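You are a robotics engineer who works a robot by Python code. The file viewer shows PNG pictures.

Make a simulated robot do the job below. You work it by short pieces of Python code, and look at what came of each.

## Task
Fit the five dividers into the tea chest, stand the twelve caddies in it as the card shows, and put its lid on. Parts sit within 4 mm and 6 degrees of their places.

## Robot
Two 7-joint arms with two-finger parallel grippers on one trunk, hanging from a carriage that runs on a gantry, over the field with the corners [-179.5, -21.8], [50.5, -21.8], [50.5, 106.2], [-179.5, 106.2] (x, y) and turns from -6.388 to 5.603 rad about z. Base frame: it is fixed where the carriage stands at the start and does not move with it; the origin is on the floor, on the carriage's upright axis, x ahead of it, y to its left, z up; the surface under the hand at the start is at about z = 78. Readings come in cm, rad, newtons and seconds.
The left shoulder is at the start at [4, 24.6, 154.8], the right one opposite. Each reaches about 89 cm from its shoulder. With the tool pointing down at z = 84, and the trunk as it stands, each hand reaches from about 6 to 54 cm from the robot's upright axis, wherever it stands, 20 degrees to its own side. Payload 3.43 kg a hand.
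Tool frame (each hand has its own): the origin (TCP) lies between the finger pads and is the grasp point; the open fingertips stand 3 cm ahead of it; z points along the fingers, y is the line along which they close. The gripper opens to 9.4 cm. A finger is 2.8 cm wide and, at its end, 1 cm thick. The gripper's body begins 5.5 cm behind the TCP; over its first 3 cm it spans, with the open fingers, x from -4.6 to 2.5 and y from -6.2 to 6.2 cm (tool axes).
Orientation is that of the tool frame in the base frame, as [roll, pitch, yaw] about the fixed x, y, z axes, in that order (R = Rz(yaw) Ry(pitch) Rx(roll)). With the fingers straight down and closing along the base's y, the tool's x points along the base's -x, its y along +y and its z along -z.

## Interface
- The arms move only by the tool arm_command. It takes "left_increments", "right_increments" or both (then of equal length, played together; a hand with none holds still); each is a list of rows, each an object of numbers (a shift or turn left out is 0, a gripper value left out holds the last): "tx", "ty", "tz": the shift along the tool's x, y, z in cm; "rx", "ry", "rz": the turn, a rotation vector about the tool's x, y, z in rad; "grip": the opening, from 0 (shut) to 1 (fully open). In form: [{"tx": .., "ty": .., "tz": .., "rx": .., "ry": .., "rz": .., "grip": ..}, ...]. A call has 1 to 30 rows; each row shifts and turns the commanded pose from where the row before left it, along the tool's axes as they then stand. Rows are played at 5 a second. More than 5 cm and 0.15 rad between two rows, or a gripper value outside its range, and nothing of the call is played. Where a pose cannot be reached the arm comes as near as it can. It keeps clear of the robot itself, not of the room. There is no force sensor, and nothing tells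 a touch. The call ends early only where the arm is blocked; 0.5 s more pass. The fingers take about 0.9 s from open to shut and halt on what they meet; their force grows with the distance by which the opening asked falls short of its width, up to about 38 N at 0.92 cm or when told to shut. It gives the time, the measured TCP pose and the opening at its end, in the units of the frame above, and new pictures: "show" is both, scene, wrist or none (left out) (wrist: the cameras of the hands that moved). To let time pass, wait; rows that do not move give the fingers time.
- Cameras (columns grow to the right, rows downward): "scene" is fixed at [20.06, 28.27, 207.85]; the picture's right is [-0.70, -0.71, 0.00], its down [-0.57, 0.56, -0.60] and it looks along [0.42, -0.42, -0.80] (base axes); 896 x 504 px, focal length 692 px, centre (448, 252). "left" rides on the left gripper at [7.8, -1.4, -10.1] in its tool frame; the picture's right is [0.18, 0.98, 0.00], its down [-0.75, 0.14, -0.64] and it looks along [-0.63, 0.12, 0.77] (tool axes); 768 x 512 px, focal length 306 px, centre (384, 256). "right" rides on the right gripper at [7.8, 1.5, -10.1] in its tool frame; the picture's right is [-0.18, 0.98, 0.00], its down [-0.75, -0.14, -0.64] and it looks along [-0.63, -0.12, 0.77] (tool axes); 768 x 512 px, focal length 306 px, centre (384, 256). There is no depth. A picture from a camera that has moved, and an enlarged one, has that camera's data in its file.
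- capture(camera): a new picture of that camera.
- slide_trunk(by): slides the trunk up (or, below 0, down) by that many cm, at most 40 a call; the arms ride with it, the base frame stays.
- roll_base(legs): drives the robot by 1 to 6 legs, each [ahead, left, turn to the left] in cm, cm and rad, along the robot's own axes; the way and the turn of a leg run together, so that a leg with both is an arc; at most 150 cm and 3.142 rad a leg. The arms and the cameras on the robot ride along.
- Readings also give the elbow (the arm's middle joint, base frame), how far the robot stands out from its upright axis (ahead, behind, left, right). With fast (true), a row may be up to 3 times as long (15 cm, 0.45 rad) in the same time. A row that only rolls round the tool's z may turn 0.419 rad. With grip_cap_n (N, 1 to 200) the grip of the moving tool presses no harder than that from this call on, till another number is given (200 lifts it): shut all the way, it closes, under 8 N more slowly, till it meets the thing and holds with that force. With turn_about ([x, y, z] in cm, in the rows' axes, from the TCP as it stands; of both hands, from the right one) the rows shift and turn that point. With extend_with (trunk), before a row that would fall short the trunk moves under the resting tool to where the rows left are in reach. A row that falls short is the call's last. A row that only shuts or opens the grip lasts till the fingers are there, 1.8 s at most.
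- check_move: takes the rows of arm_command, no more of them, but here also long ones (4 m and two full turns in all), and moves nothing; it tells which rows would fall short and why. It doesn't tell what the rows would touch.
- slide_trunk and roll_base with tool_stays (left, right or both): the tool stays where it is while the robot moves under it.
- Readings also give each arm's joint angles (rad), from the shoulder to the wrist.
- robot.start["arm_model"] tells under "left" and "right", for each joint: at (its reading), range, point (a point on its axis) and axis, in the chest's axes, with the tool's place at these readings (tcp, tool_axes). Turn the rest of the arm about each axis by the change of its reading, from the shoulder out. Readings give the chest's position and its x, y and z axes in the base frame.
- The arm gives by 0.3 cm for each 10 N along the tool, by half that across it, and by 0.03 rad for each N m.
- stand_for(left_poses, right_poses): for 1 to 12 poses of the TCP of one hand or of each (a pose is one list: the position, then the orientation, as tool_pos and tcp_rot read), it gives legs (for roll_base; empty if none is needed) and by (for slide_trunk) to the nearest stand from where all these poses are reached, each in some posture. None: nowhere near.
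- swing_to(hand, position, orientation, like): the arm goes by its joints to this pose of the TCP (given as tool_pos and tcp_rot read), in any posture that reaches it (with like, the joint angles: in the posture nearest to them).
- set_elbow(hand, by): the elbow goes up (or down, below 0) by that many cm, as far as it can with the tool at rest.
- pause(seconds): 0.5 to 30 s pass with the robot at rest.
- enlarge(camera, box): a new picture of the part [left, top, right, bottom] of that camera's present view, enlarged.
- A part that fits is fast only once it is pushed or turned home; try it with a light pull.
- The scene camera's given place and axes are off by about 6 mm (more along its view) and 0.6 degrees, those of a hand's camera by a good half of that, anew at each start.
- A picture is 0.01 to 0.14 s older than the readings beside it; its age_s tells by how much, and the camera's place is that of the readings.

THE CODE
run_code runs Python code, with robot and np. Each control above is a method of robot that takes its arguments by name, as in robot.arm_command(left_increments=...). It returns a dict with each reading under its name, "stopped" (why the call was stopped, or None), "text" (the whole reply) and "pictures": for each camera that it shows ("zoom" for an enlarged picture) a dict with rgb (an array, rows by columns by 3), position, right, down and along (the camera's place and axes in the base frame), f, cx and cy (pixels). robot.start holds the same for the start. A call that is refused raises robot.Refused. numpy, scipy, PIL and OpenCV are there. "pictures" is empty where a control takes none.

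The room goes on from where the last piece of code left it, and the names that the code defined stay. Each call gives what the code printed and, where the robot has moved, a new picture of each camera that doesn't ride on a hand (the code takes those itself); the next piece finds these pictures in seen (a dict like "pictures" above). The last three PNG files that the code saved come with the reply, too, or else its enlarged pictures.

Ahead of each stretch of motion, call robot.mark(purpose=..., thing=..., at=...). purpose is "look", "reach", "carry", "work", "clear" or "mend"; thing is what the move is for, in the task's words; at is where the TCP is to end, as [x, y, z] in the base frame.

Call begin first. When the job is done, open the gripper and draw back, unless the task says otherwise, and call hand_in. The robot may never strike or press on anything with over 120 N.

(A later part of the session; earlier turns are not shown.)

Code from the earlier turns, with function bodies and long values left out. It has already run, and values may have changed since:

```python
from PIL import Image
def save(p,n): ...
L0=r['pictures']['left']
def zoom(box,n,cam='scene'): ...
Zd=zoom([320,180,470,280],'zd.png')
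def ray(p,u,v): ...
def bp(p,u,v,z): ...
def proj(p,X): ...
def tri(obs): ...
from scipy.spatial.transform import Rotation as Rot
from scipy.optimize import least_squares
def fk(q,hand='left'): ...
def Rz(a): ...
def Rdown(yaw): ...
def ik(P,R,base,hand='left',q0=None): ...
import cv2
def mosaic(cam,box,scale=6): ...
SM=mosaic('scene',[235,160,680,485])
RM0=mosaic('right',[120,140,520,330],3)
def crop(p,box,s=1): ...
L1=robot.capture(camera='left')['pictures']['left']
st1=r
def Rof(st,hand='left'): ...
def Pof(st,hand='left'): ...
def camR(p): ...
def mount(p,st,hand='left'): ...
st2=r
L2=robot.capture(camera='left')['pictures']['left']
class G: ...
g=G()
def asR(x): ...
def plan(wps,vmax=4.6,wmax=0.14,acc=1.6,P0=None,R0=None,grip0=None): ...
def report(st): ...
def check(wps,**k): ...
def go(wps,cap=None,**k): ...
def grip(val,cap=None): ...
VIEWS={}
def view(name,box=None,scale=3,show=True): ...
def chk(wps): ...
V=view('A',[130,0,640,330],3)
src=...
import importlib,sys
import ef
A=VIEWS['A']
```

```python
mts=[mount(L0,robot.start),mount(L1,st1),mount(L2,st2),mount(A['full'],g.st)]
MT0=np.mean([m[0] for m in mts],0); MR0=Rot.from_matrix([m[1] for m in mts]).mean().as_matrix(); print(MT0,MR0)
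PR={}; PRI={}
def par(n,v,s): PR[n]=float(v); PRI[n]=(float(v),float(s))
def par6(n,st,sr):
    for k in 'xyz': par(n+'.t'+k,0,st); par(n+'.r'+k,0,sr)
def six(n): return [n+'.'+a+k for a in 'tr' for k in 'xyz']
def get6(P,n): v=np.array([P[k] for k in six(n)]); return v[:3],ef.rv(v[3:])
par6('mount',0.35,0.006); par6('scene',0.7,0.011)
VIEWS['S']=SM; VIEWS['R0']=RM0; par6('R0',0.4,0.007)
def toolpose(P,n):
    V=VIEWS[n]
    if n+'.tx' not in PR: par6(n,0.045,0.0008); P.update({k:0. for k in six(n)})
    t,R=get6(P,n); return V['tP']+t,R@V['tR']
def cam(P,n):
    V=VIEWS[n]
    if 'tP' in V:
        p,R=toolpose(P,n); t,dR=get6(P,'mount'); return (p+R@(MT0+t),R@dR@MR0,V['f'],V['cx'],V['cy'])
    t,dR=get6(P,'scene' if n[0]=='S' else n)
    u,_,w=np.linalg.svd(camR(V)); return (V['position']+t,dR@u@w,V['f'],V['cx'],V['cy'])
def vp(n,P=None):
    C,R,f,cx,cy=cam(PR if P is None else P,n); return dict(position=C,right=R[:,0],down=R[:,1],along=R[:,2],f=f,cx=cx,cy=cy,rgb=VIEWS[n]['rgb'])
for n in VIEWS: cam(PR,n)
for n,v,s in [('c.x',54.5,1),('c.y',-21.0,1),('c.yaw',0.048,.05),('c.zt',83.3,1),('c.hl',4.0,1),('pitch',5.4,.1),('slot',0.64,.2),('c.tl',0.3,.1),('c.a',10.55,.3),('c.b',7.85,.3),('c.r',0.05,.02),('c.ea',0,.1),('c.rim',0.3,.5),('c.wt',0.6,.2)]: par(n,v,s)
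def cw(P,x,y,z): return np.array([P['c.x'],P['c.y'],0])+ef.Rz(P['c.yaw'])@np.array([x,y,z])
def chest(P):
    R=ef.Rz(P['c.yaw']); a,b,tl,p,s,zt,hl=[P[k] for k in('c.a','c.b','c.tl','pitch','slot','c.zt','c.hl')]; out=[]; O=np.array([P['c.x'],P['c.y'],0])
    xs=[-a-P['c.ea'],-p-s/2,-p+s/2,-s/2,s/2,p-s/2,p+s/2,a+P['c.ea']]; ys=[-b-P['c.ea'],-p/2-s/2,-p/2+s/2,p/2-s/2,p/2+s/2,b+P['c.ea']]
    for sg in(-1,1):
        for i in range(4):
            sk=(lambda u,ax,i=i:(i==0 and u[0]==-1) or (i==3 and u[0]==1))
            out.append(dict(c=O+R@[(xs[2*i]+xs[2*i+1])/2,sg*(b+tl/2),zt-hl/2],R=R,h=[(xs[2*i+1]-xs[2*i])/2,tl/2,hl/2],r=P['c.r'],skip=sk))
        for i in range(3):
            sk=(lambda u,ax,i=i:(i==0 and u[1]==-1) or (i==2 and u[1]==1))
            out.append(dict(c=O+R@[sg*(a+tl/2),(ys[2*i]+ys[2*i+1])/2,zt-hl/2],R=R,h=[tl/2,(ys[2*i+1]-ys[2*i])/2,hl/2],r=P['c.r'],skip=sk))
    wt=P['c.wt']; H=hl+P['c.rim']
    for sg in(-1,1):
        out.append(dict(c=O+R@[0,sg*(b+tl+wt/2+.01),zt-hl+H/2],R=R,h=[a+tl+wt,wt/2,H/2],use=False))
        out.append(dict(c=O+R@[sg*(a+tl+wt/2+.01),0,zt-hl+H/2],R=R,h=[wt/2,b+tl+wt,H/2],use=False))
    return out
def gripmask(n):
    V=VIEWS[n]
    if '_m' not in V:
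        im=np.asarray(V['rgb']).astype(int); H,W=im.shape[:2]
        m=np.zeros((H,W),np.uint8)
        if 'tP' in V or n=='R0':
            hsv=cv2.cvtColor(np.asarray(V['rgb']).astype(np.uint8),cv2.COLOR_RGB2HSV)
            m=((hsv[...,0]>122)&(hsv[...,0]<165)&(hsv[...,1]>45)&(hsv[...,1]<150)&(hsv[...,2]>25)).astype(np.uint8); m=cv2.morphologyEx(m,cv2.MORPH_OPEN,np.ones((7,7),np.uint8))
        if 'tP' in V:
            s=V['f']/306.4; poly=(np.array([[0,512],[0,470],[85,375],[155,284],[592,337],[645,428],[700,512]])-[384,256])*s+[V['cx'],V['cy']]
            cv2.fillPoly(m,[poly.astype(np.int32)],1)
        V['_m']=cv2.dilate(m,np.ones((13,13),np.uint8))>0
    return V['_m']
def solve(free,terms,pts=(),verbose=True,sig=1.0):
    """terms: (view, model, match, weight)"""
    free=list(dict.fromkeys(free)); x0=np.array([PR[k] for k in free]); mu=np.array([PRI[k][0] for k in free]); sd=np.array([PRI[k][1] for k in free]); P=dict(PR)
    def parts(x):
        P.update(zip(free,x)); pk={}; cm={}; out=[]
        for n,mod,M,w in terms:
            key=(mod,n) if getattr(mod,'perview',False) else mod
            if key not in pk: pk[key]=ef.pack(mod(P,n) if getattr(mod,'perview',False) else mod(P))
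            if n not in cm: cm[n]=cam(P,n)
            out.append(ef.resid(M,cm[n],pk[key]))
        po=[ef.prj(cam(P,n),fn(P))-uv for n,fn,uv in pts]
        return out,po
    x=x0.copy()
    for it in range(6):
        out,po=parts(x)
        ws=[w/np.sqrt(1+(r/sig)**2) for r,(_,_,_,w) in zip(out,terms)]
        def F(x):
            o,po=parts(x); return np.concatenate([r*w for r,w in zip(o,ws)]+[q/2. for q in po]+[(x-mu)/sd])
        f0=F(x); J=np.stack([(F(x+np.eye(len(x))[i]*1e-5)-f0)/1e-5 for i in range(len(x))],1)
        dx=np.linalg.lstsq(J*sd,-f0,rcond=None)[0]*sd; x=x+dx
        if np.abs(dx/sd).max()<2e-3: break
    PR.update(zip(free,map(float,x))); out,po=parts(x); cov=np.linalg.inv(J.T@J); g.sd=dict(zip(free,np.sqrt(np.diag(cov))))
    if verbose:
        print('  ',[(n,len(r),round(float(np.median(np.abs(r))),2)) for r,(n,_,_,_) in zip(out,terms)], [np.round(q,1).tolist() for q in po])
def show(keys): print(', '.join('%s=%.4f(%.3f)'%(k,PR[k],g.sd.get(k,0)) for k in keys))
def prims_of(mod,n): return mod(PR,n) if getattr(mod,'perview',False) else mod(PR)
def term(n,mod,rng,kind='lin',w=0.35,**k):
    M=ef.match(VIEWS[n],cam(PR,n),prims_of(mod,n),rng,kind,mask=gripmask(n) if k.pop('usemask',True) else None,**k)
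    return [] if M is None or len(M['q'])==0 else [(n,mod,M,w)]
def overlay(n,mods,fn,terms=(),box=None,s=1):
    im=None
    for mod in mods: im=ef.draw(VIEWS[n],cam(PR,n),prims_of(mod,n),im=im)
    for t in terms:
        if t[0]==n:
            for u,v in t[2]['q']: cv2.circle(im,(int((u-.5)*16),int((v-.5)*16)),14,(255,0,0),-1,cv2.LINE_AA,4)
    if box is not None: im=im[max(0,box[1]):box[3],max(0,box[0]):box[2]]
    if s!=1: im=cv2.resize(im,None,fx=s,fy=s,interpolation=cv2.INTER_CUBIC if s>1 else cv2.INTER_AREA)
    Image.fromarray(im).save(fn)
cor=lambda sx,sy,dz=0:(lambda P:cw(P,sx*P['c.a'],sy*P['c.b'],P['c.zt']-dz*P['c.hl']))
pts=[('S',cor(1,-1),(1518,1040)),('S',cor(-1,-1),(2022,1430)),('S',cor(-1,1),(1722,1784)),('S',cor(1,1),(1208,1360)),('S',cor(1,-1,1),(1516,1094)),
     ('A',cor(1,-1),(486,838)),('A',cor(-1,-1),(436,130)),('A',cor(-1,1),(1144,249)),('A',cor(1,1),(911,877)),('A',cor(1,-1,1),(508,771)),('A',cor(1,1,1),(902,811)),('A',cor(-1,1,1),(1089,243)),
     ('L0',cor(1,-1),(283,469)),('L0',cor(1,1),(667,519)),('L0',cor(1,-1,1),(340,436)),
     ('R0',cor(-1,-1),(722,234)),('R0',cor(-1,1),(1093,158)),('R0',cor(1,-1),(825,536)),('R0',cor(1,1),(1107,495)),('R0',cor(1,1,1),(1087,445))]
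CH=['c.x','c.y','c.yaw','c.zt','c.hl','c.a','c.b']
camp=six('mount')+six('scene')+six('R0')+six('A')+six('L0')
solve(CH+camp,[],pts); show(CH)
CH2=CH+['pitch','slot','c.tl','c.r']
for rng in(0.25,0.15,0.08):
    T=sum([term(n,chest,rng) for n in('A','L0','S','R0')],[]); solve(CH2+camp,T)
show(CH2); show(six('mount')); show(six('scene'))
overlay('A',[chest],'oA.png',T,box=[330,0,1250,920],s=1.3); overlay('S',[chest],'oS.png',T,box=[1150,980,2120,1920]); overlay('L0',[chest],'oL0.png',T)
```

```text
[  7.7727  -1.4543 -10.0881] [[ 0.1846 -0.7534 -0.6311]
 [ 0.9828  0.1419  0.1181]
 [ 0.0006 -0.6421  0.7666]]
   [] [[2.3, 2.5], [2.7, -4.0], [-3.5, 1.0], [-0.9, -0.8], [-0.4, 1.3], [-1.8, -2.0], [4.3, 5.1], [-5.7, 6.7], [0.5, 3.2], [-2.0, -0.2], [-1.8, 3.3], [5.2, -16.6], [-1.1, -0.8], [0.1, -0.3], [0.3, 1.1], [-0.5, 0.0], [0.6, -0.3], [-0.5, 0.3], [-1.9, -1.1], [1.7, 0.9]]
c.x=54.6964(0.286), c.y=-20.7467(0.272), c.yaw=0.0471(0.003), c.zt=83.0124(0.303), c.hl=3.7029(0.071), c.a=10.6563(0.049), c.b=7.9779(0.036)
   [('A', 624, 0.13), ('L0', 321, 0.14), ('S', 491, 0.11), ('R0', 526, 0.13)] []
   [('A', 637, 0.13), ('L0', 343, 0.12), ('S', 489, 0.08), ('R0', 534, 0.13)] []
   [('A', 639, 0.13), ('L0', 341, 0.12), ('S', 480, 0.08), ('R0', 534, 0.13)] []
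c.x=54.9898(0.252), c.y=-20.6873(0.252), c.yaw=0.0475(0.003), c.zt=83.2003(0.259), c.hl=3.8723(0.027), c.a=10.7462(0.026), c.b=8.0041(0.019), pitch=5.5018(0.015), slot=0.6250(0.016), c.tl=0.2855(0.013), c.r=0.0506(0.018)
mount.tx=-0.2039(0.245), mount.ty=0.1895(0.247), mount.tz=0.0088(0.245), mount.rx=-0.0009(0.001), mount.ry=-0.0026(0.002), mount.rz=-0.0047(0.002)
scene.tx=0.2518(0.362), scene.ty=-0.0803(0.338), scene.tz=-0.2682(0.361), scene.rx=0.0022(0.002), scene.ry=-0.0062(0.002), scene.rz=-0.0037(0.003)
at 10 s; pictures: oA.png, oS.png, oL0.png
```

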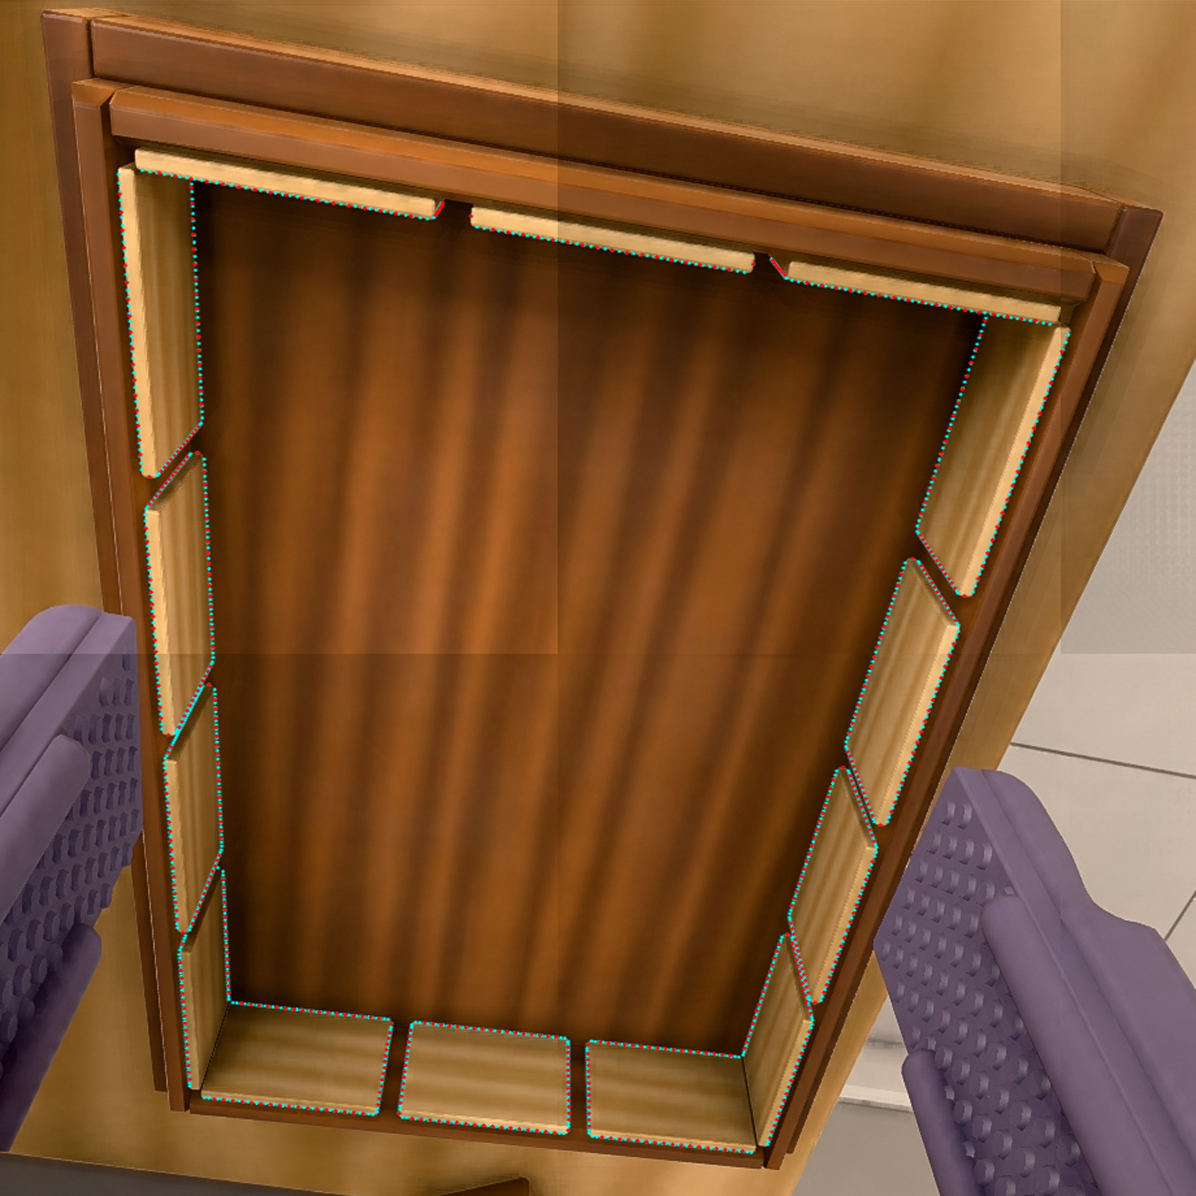

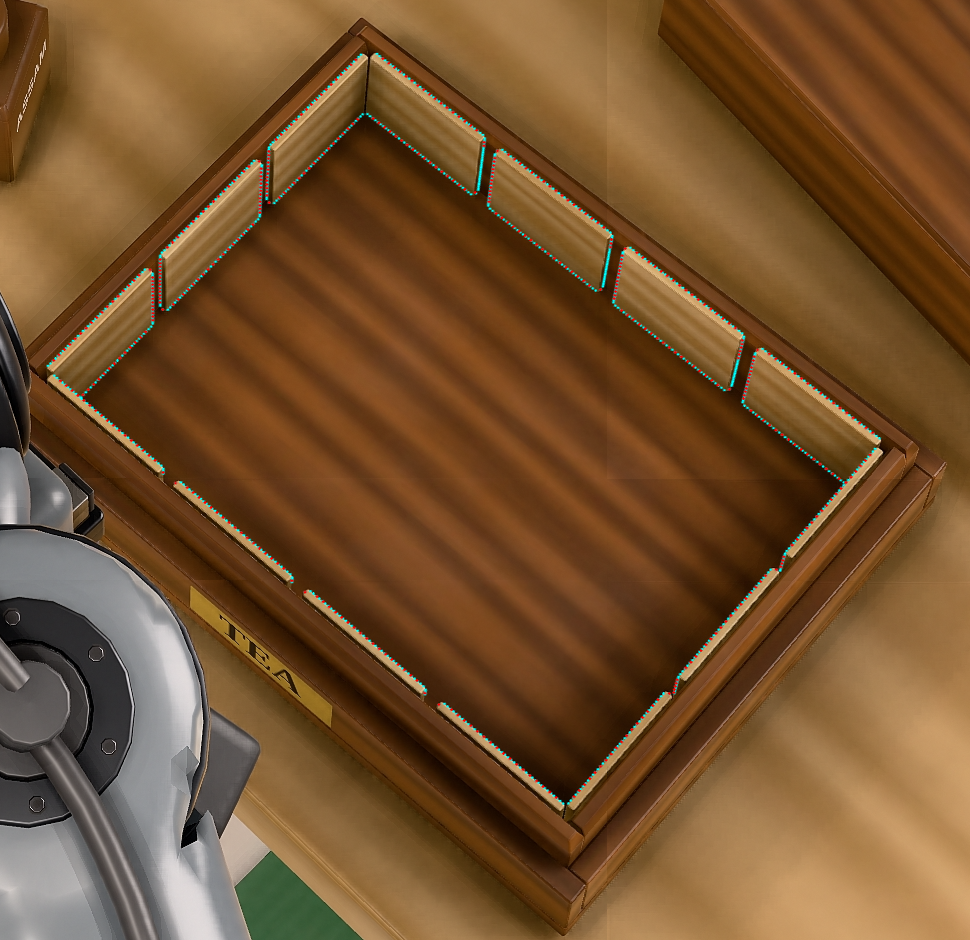

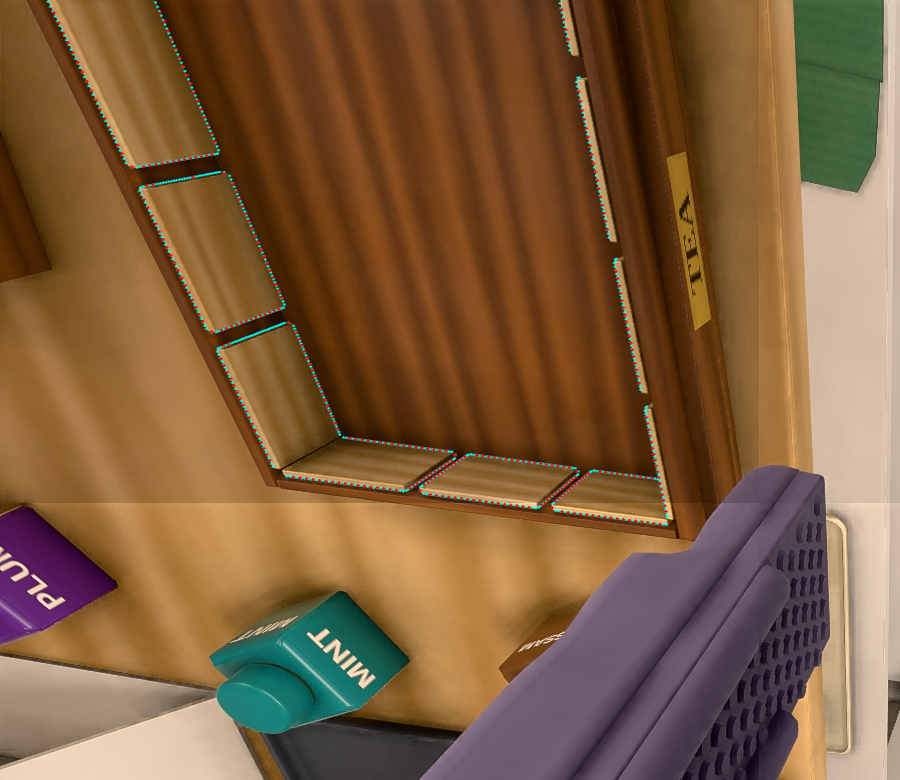

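```python
F1=zoom([200,145,328,230],'f1.png','left'); F2=zoom([440,185,568,270],'f2.png','left'); F3=zoom([330,15,458,100],'f3.png','left')
for z in (F1,F2,F3): print(z['f'],z['cx'],z['cy'])
```

```text
1838.4 1104.0 667.0
1838.4 -336.0 427.0
1838.4 324.0 1447.0
at 10 s; pictures: f1.png, f2.png, f3.png
```

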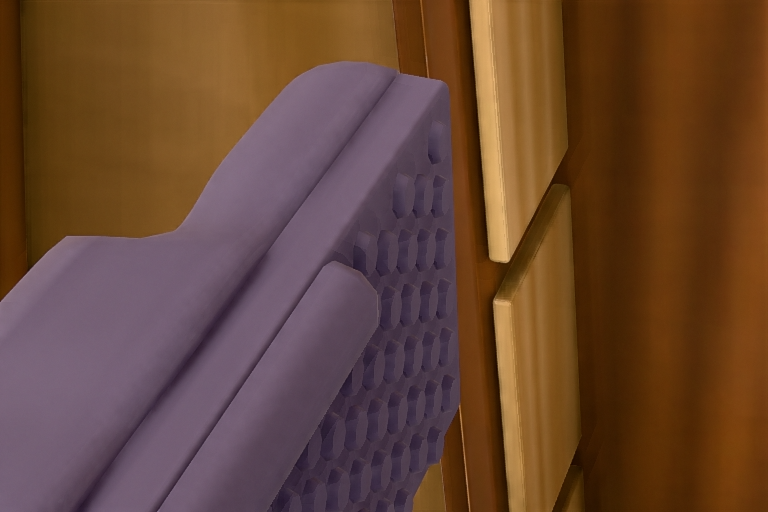

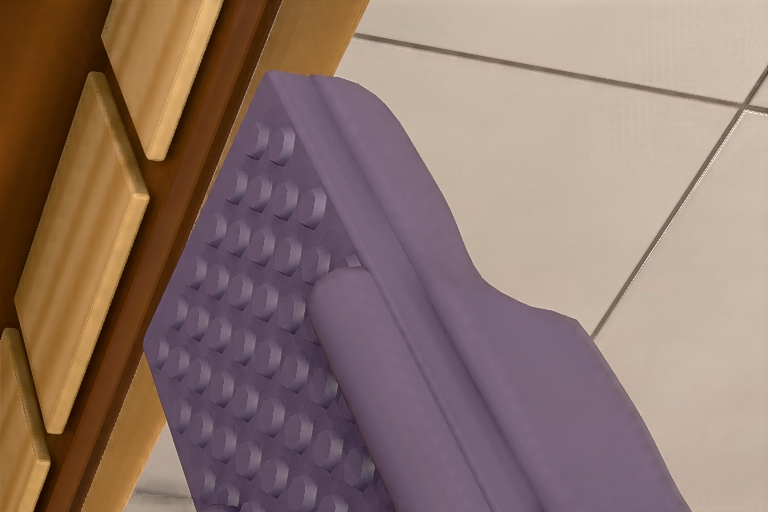

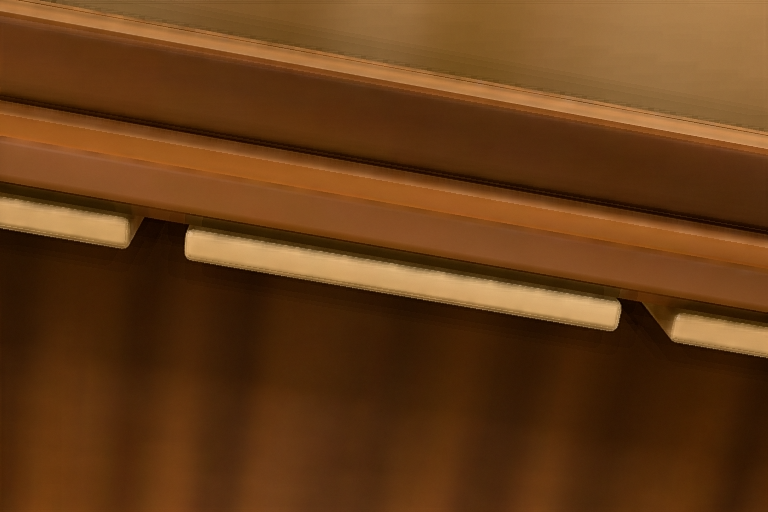

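```python
obsF=[(F1,448,80,1,-1),(F1,460,405,-1,-1),(F2,267,70,1,1),(F2,144,347,-1,1)]
def ff(x):
    t,dR=get6(PR,'mount'); R=dR@MR0; out=[]
    for z,u,v,sx,sy in obsF:
        out+=list(ef.prj((x[:3],R,z['f'],z['cx'],z['cy']),np.array([sx*x[3],sy*x[4],3.0]))-[u,v])
    return np.array(out+[(x[4]-4.72)*50])
s=least_squares(ff,np.r_[MT0,1.3,4.7]); print(s.x,s.fun, s.x[:3]-MT0)
def ff2(x):
    R=ef.rv(x[5:8])@MR0; out=[]
    for z,u,v,sx,sy in obsF:
        out+=list(ef.prj((x[:3],R,z['f'],z['cx'],z['cy']),np.array([sx*x[3],sy*x[4],3.0]))-[u,v])
    return np.array(out+[(x[4]-4.72)*50]+list(x[5:8]/0.006*2))
s=least_squares(ff2,np.r_[MT0,1.3,4.7,0,0,0]); print(s.x,s.fun, s.x[:3]-MT0)
Sv=vp('S')
def sm(z,u,v): return ((u-z['cx'])/z['f']*SM['f']+SM['cx'],(v-z['cy'])/z['f']*SM['f']+SM['cy'])
for u,v in [(274,25),(590,277),(231,55),(547,310),(224,116),(460,310),(180,148),(416,343),(135,179),(372,377)]: print(bp(Sv,*sm(Zd,u,v),82.5))
save(crop(SM,[540,120,1200,680],2),'rack.png')
```

```text
[ 7.3391 -1.1564 -9.5684  1.3609  4.72  ] [-0.582   2.2723 -0.0868  1.8048  1.5854 -1.9469 -0.9742 -2.5375 -0.    ] [-0.4336  0.2979  0.5197]
[ 7.2913 -1.0884 -9.6062  1.3587  4.72    0.0042  0.0014 -0.0051] [-0.0296  0.7053 -0.1234  0.0726  1.1433 -0.3156 -1.1133 -0.583   0.      1.4073  0.4679 -1.6923] [-0.4814  0.3659  0.4819]
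[116.6621 -36.7782  82.5   ]
[ 94.6195 -36.8319  82.5   ]
[116.6521 -34.0579  82.5   ]
[ 94.6265 -34.1441  82.5   ]
[113.9262 -31.3238  82.5   ]
[ 97.4245 -31.3651  82.5   ]
[113.8729 -28.5832  82.5   ]
[ 97.4437 -28.7024  82.5   ]
[113.9007 -25.8869  82.5   ]
[ 97.4209 -26.0397  82.5   ]
at 10 s; pictures: rack.png
```

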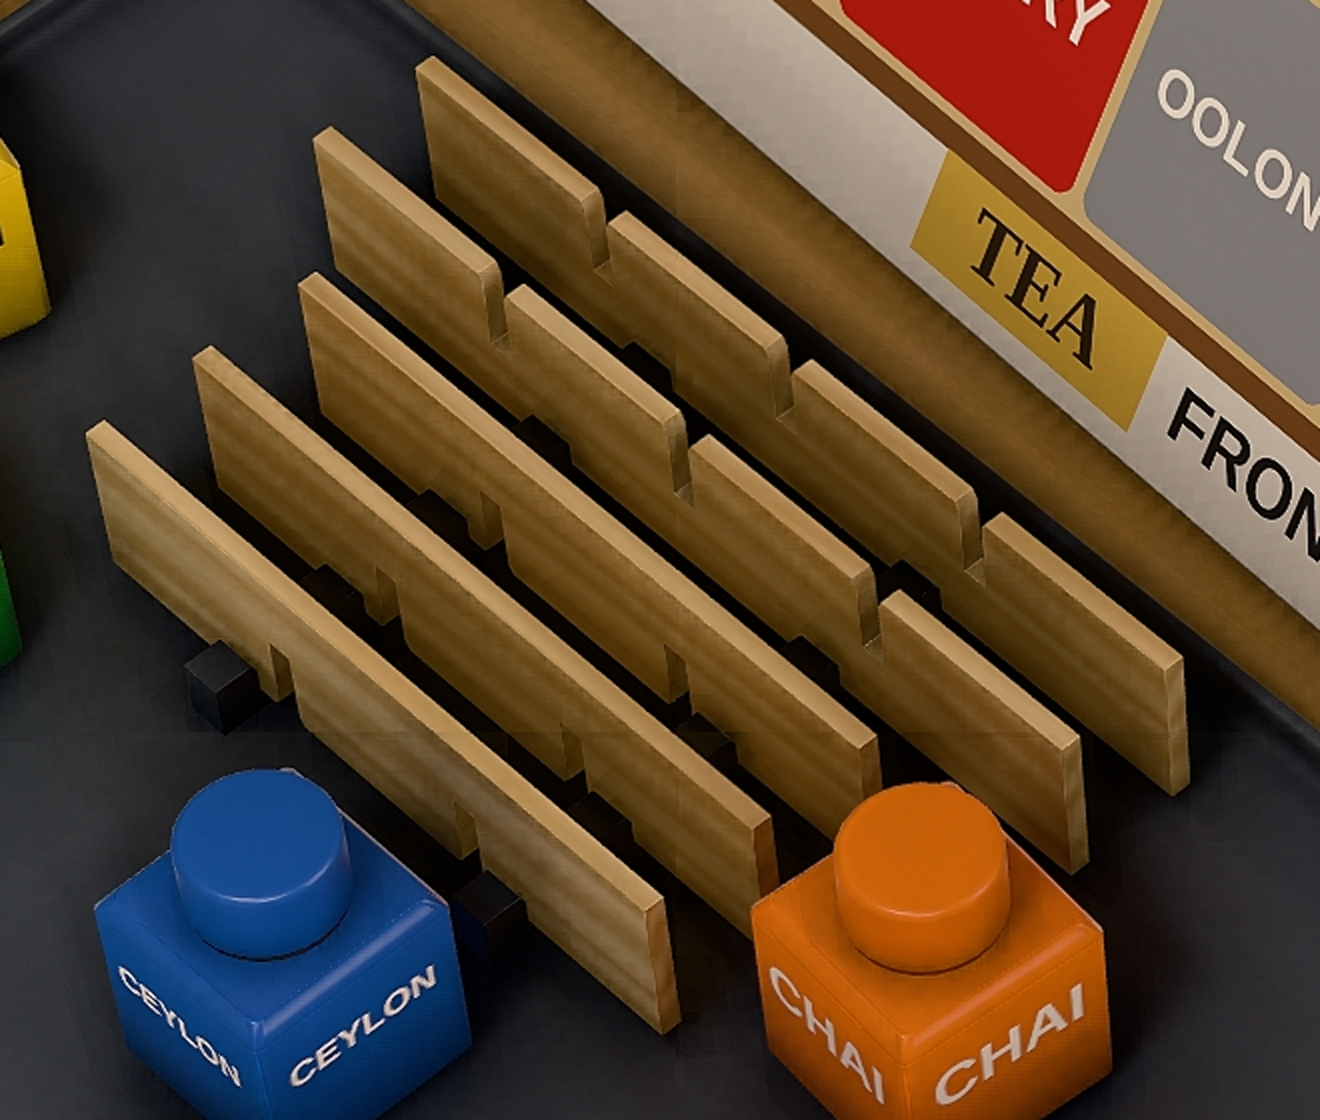

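```python
par('f.w',1.4,0.015); par('f.g',4.8,0.12); par('f.z',3.0,0.05)
_cam=cam
def cam(P,n):
    if n in('F1','F2'):
        z=VIEWS[n]; t,dR=get6(P,'mount'); return (MT0+t,dR@MR0,z['f'],z['cx'],z['cy'])
    return _cam(P,n)
VIEWS['F1']=F1; VIEWS['F2']=F2
fpts=[('F1' if z is F1 else 'F2',(lambda P,sx=sx,sy=sy:np.array([sx*P['f.w'],sy*P['f.g'],P['f.z']])),(u,v)) for z,u,v,sx,sy in obsF]
FP=['f.w','f.g','f.z']
TC=T
solve(CH2+camp+FP,TC,fpts); show(CH2); show(six('mount')+FP)
robot.mark(purpose='reach',thing='long divider',at=[105.6,-34.0,83.7])
go([dict(p=[100,-33.0,96],r=np.pi)])
V=view('B',[150,0,660,330],3)
```

```text
[('A', 639, 0.15), ('L0', 341, 0.12), ('S', 480, 0.08), ('R0', 534, 0.13)] [[0.1, 1.1], [-0.3, 0.6], [1.6, -0.5], [-1.5, -1.5]]
c.x=55.0129(0.089), c.y=-20.6143(0.048), c.yaw=0.0496(0.002), c.zt=83.0695(0.148), c.hl=3.8745(0.027), c.a=10.7488(0.026), c.b=8.0074(0.019), pitch=5.5038(0.015), slot=0.6248(0.016), c.tl=0.2854(0.013), c.r=0.0507(0.018)
mount.tx=-0.2210(0.071), mount.ty=0.2528(0.027), mount.tz=0.1319(0.126), mount.rx=-0.0004(0.001), mount.ry=-0.0021(0.001), mount.rz=-0.0068(0.001), f.w=1.4011(0.012), f.g=4.8623(0.046), f.z=2.9951(0.049)
15 rows t 13.5 pos [ 99.98 -32.76  96.1 ] rot [3.14, -0.001, 3.14] open 9.38 | meas-cmd [-0.02  0.24  0.1 ] [ 0.0016  0.001  -0.0016] | q [0.082, 0.291, 0.457, 1.541, 0.908, -1.854, 0.347] stopped None
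   !! ["left joints allow a turn about the tool's z of: [0.349, -2.967]"]
at 13 s; pictures: scene, B.png
```

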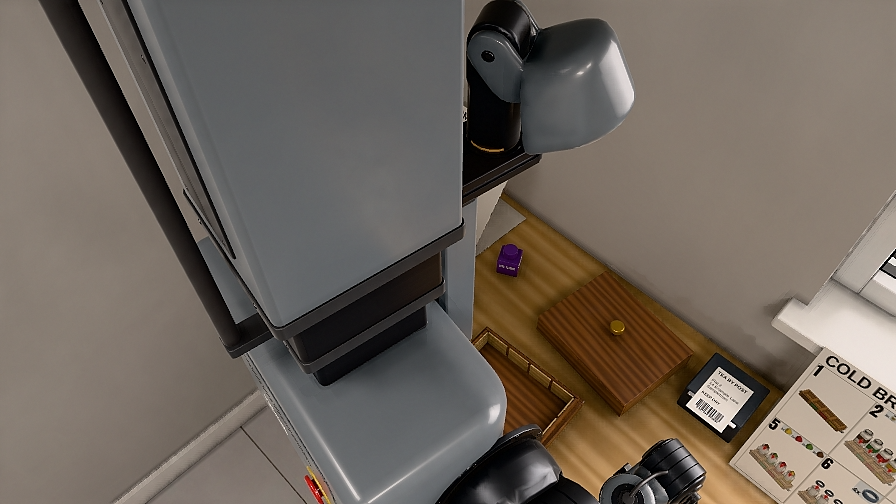

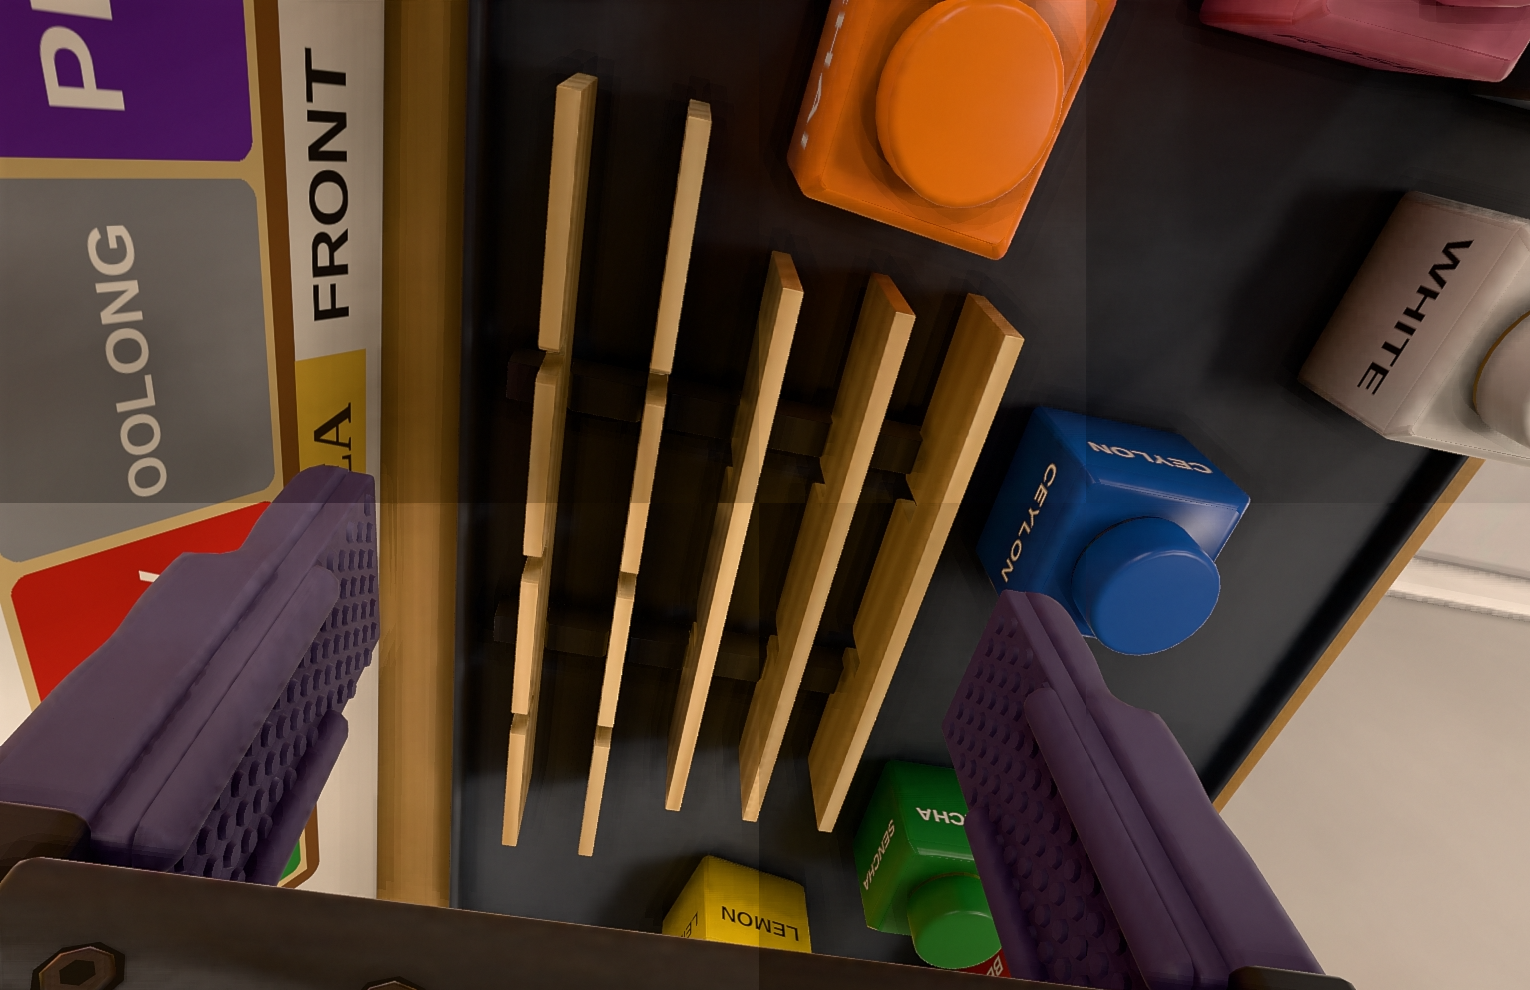

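```python
for i,y in enumerate([-36.8,-34.1,-31.35,-28.65,-25.95]):
    par('d%d.x'%i,105.65,1); par('d%d.y'%i,y,1); par('d%d.yaw'%i,0,0.03)
for n,v,s in [('d.zt',82.5,1),('d.h',4.0,.4),('d.t',0.5,.1),('d.L',22.0,.3),('d.S',16.5,.3),('d.n',0.85,.3),('d.ch',0.15,.2)]: par(n,v,s)
def divprims(P,i,O,R):
    """O: centre of the top edge"""
    t,h,p=P['d.t'],P['d.h'],P['pitch']; out=[]
    if i<2:
        L=P['d.L'];n=P['d.n']; xs=[-L/2,-p-n/2,-p+n/2,-n/2,n/2,p-n/2,p+n/2,L/2]
        for j in range(4):
            sk=lambda u,ax,j=j: not(u[2]==1 or (ax==2 and ((j==0 and u[0]==-1) or (j==3 and u[0]==1))))
            out.append(dict(c=O+R@[(xs[2*j]+xs[2*j+1])/2,0,-h/4],R=R,h=[(xs[2*j+1]-xs[2*j])/2,t/2,h/4],r=0.0,crease=True,skip=sk))
    else:
        L=P['d.S']; out.append(dict(c=O+R@[0,0,-h/4],R=R,h=[L/2,t/2,h/4],r=0.0,crease=True,skip=lambda u,ax:u[2]==-1))
    out.append(dict(c=O+R@[0,0,-3*h/4],R=R,h=[L/2-P['d.ch'],t/2,h/4],r=0.0,skip=lambda u,ax:not(u[2]==-1 and ax==0)))
    return out
g.inrack=[0,1,2,3,4]
def rackmod(ids):
    return lambda P: sum([divprims(P,i,np.array([P['d%d.x'%i],P['d%d.y'%i],P['d.zt']]),ef.Rz(P['d%d.yaw'%i])) for i in ids],[])
rack=rackmod([0,1,2,3,4])
dend=lambda i,s:(lambda P:np.array([P['d%d.x'%i],P['d%d.y'%i],P['d.zt']])+ef.Rz(P['d%d.yaw'%i])@[s*(P['d.L'] if i<2 else P['d.S'])/2,0,0])
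rk=lambda u,v:(540+u/2,120+v/2)
pts=[]
for i,(sf,sn,bn,bf) in enumerate([((426,60),(1173,660),(569,86),(509,845)),((322,132),(1070,741),(699,118),(585,855)),((307,277),(866,739),(793,290),(672,810)),((202,350),(762,820),(905,315),(749,821)),((96,426),(654,903),(1013,337),(824,831))]):
    pts+=[('S',dend(i,1),rk(*sf)),('S',dend(i,-1),rk(*sn)),('B',dend(i,-1),bn),('B',dend(i,1),bf)]
cam(PR,'B')
DP=[f'd{i}.{k}' for i in range(5) for k in('x','y','yaw')]+['d.zt','d.L','d.S']
camp+=six('B')
solve(CH2+camp+FP+DP,TC,fpts+pts); show(DP)
DP2=DP+['d.h','d.t','d.n']
for rng in(0.15,0.1,0.07):
    TD=sum([term(n,rack,rng,'lab') for n in('B','S')],[]); solve(CH2+camp+FP+DP2,TC+TD,fpts)
show(DP2); show(CH2); show(six('mount')+FP); show(six('scene')); show(six('A')+six('B')+six('L0'))
overlay('B',[rack],'oB.png',TD,box=[450,40,1080,900],s=1.4); overlay('S',[rack],'oS.png',TD,box=[540,120,1200,680],s=2)
```

```text
[('A', 639, 0.16), ('L0', 341, 0.1), ('S', 480, 0.07), ('R0', 534, 0.13)] [[-0.1, 1.2], [-0.2, 0.8], [1.6, -0.8], [-1.4, -1.6], [-0.5, 0.4], [0.6, 1.2], [-0.3, 0.6], [-0.5, -0.4], [-0.2, -0.3], [0.5, 0.1], [0.1, 0.1], [-0.0, 0.0], [0.0, -0.3], [0.4, 0.5], [-0.1, 0.3], [0.1, -0.1], [-0.1, -0.1], [-0.5, -0.2], [-0.2, -0.3], [-0.1, -0.2], [-0.0, -0.6], [0.4, -0.9], [0.5, 0.0], [0.2, -0.0]]
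d0.x=105.3076(0.101), d0.y=-36.3063(0.060), d0.yaw=0.0007(0.003), d1.x=105.3220(0.100), d1.y=-33.6075(0.059), d1.yaw=0.0016(0.003), d2.x=105.3322(0.100), d2.y=-30.9096(0.059), d2.yaw=0.0006(0.004), d3.x=105.3405(0.100), d3.y=-28.2229(0.060), d3.yaw=0.0010(0.004), d4.x=105.3197(0.099), d4.y=-25.5416(0.062), d4.yaw=0.0016(0.004), d.zt=82.9231(0.150), d.L=21.9348(0.078), d.S=16.4266(0.060)
   [('A', 639, 0.15), ('L0', 341, 0.11), ('S', 480, 0.07), ('R0', 534, 0.13), ('B', 1112, 0.16), ('S', 1067, 0.07)] [[-0.0, 1.2], [-0.2, 0.8], [1.6, -0.8], [-1.4, -1.6]]
   [('A', 639, 0.15), ('L0', 341, 0.11), ('S', 480, 0.07), ('R0', 534, 0.13), ('B', 1109, 0.15), ('S', 1076, 0.07)] [[-0.0, 1.2], [-0.2, 0.9], [1.6, -0.8], [-1.4, -1.6]]
   [('A', 639, 0.15), ('L0', 341, 0.11), ('S', 480, 0.07), ('R0', 534, 0.13), ('B', 1104, 0.15), ('S', 1075, 0.07)] [[-0.0, 1.2], [-0.2, 0.9], [1.6, -0.8], [-1.4, -1.6]]
d0.x=105.3514(0.092), d0.y=-36.2916(0.049), d0.yaw=0.0010(0.001), d1.x=105.3452(0.092), d1.y=-33.5908(0.048), d1.yaw=0.0010(0.001), d2.x=105.3452(0.093), d2.y=-30.8899(0.047), d2.yaw=0.0009(0.001), d3.x=105.3438(0.092), d3.y=-28.1913(0.047), d3.yaw=0.0008(0.001), d4.x=105.3397(0.092), d4.y=-25.4952(0.048), d4.yaw=0.0007(0.001), d.zt=82.9020(0.134), d.L=21.9587(0.053), d.S=16.4694(0.044), d.h=3.9595(0.023), d.t=0.4951(0.005), d.n=0.8216(0.044)
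c.x=55.0278(0.078), c.y=-20.6197(0.039), c.yaw=0.0492(0.001), c.zt=83.0467(0.139), c.hl=3.8750(0.027), c.a=10.7537(0.017), c.b=8.0091(0.014), pitch=5.5051(0.011), slot=0.6248(0.016), c.tl=0.2857(0.013), c.r=0.0508(0.018)
mount.tx=-0.2277(0.070), mount.ty=0.2562(0.021), mount.tz=0.1529(0.123), mount.rx=-0.0005(0.001), mount.ry=-0.0023(0.001), mount.rz=-0.0064(0.001), f.w=1.3998(0.012), f.g=4.8553(0.045), f.z=2.9954(0.049)
scene.tx=0.1406(0.237), scene.ty=-0.0807(0.217), scene.tz=-0.3274(0.268), scene.rx=0.0026(0.002), scene.ry=-0.0065(0.002), scene.rz=-0.0020(0.001)
A.tx=0.0146(0.036), A.ty=0.0051(0.037), A.tz=-0.0069(0.040), A.rx=0.0003(0.001), A.ry=-0.0003(0.001), A.rz=-0.0002(0.001), B.tx=0.0046(0.042), B.ty=0.0014(0.041), B.tz=-0.0055(0.043), B.rx=0.0001(0.001), B.ry=0.0000(0.001), B.rz=-0.0000(0.001), L0.tx=-0.0126(0.039), L0.ty=-0.0086(0.039), L0.tz=0.0136(0.040), L0.rx=-0.0003(0.001), L0.ry=0.0002(0.001), L0.rz=0.0001(0.001)
at 13 s; pictures: oB.png, oS.png
```

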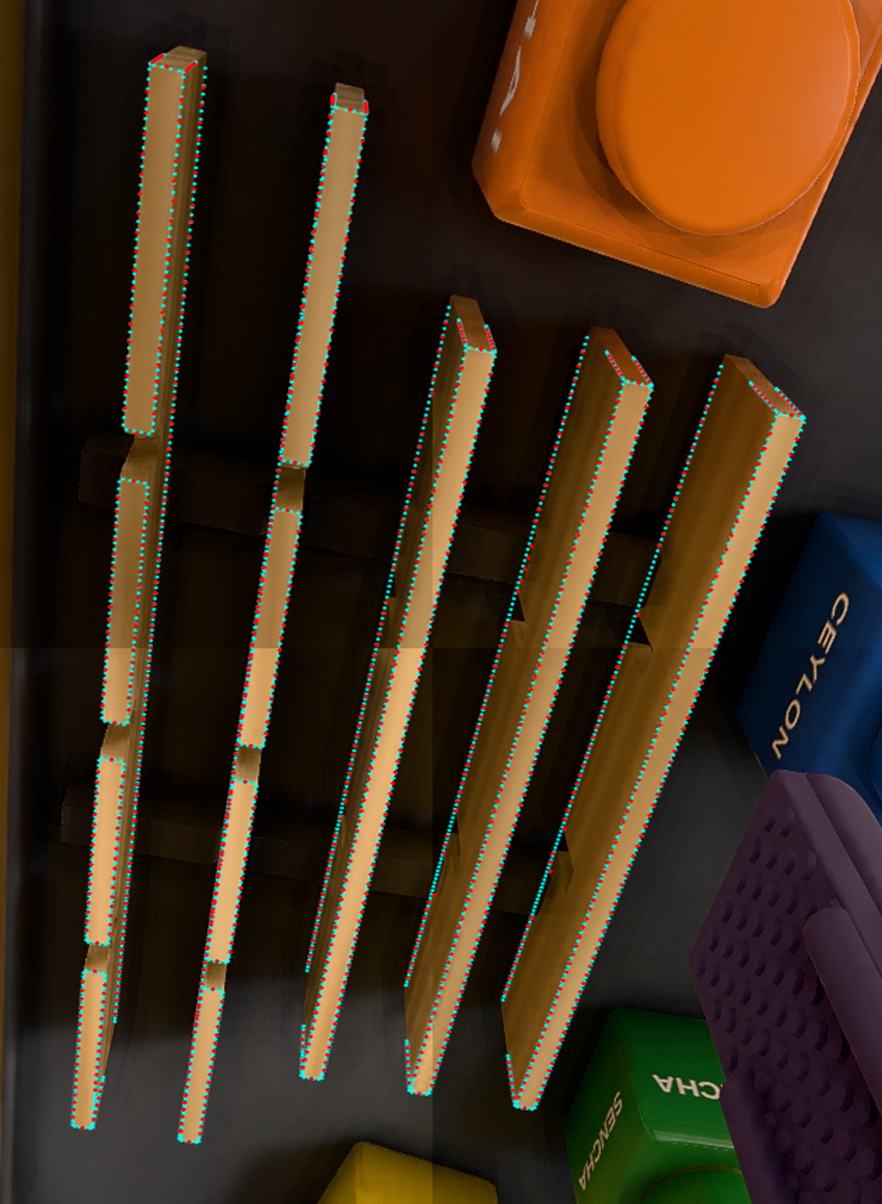

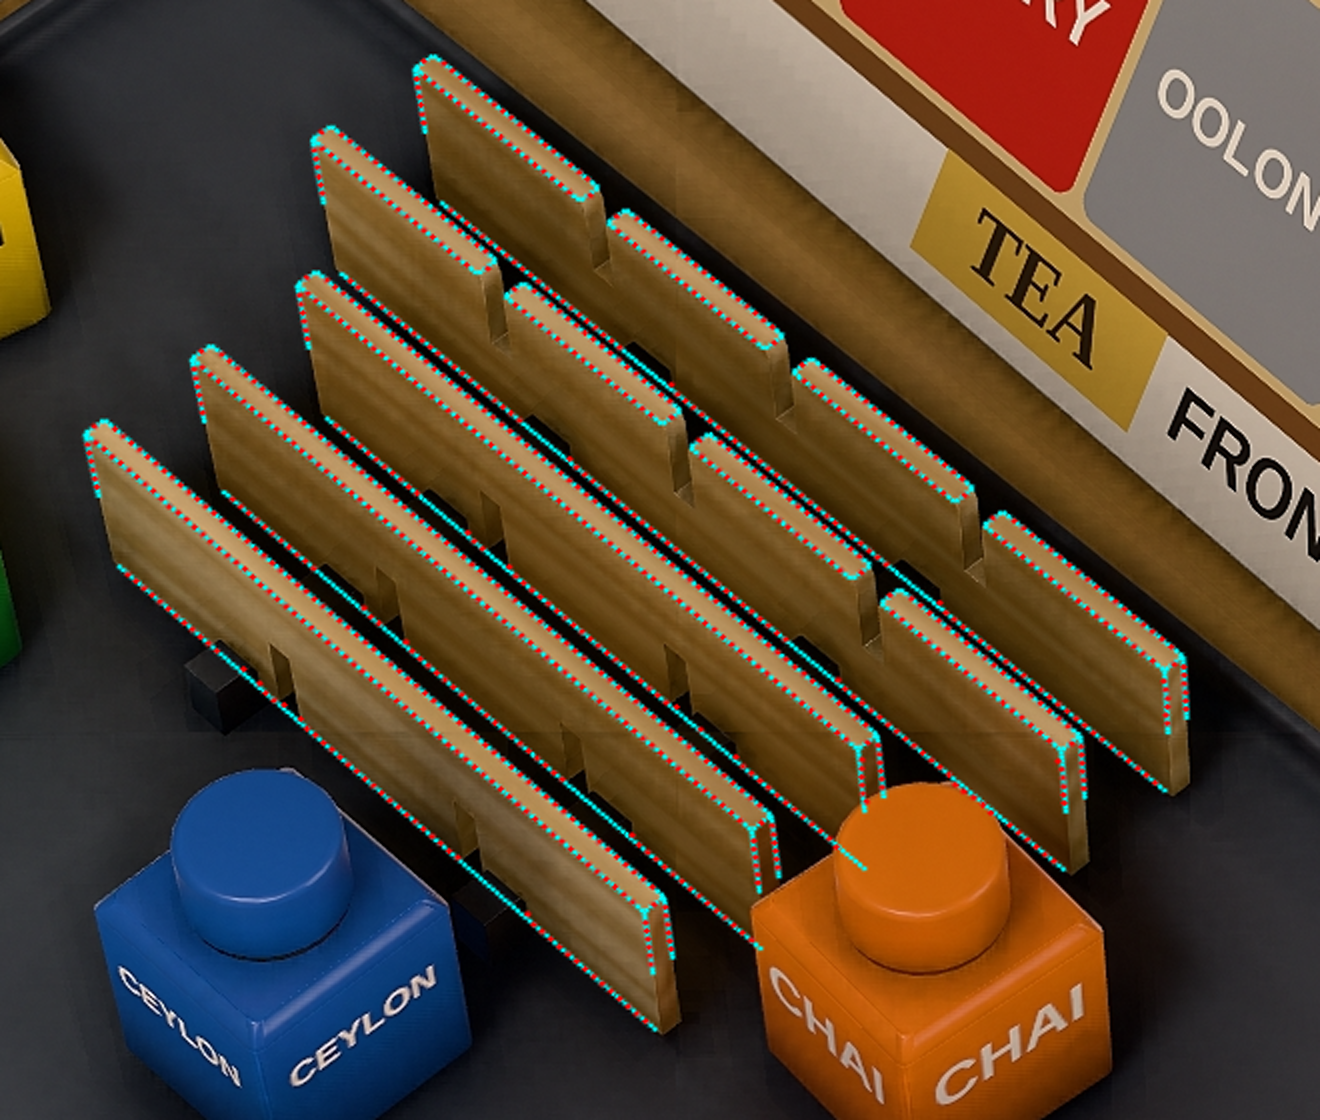

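```python
def tp(z,u,v,ax,val,n='F1'):
    C,R,f,cx,cy=cam(PR,n); d=R@np.array([(u-cx)/f,(v-cy)/f,1]); return C+d*(val-C[ax])/d[ax]
print('finger profile',[np.round(tp(F1,u,v,0,1.3),2) for u,v in [(448,80),(400,72),(330,63),(295,80),(180,232),(65,237),(0,305)]])
_rep=report
def report(st):
    dP=Pof(st)-g.P; dR=Rot.from_matrix(Rof(st)@g.R.T).as_rotvec()
    print('t',st['t'],'pos',Pof(st),'rot',st['left_tcp_rot'],'open',st['left_opening'],'| meas-cmd',np.round(dP,2),np.round(dR,4),'| q',np.round(st['left_joint angles'],2).tolist(),'' if st['stopped'] is None else 'STOPPED '+str(st['stopped']))
    extra=[l for l in st['text'].split('\n') if not l.startswith(('t:','left_','right_','trunk travel','robot x','stands out','chest ','left joints allow'))]
    if extra: print('   !!',extra)
    return extra
off=np.array([0.03,0.16,0.08])
tgt=np.array([PR['d0.x'],PR['d0.y'],87.3])
robot.mark(purpose='reach',thing='long divider',at=[float(tgt[0]),float(tgt[1]),84.0])
go([dict(p=tgt-off+[0,0,2.5],g=0.17,b=2.0),dict(p=tgt-off,v=1.5)],acc=1.2)
V=view('C',[200,0,580,330],3)
```

```text
finger profile [array([ 1.3 , -4.92,  3.23]), array([ 1.3 , -5.26,  3.21]), array([ 1.3 , -5.74,  3.16]), array([ 1.3 , -5.87,  2.79]), array([ 1.3 , -5.8 ,  0.47]), array([ 1.3 , -6.36,  0.19]), array([ 1.3 , -6.37, -0.64])]
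7 rows t 15.2 pos [105.31 -36.27  87.39] rot [-3.14, -0.001, 3.14] open 1.57 | meas-cmd [-0.01  0.18  0.17] [-0.0016  0.001  -0.0016] | q [0.38, 0.24, 0.77, 1.02, 0.71, -1.43, 0.23]
at 15 s; pictures: scene, C.png
```

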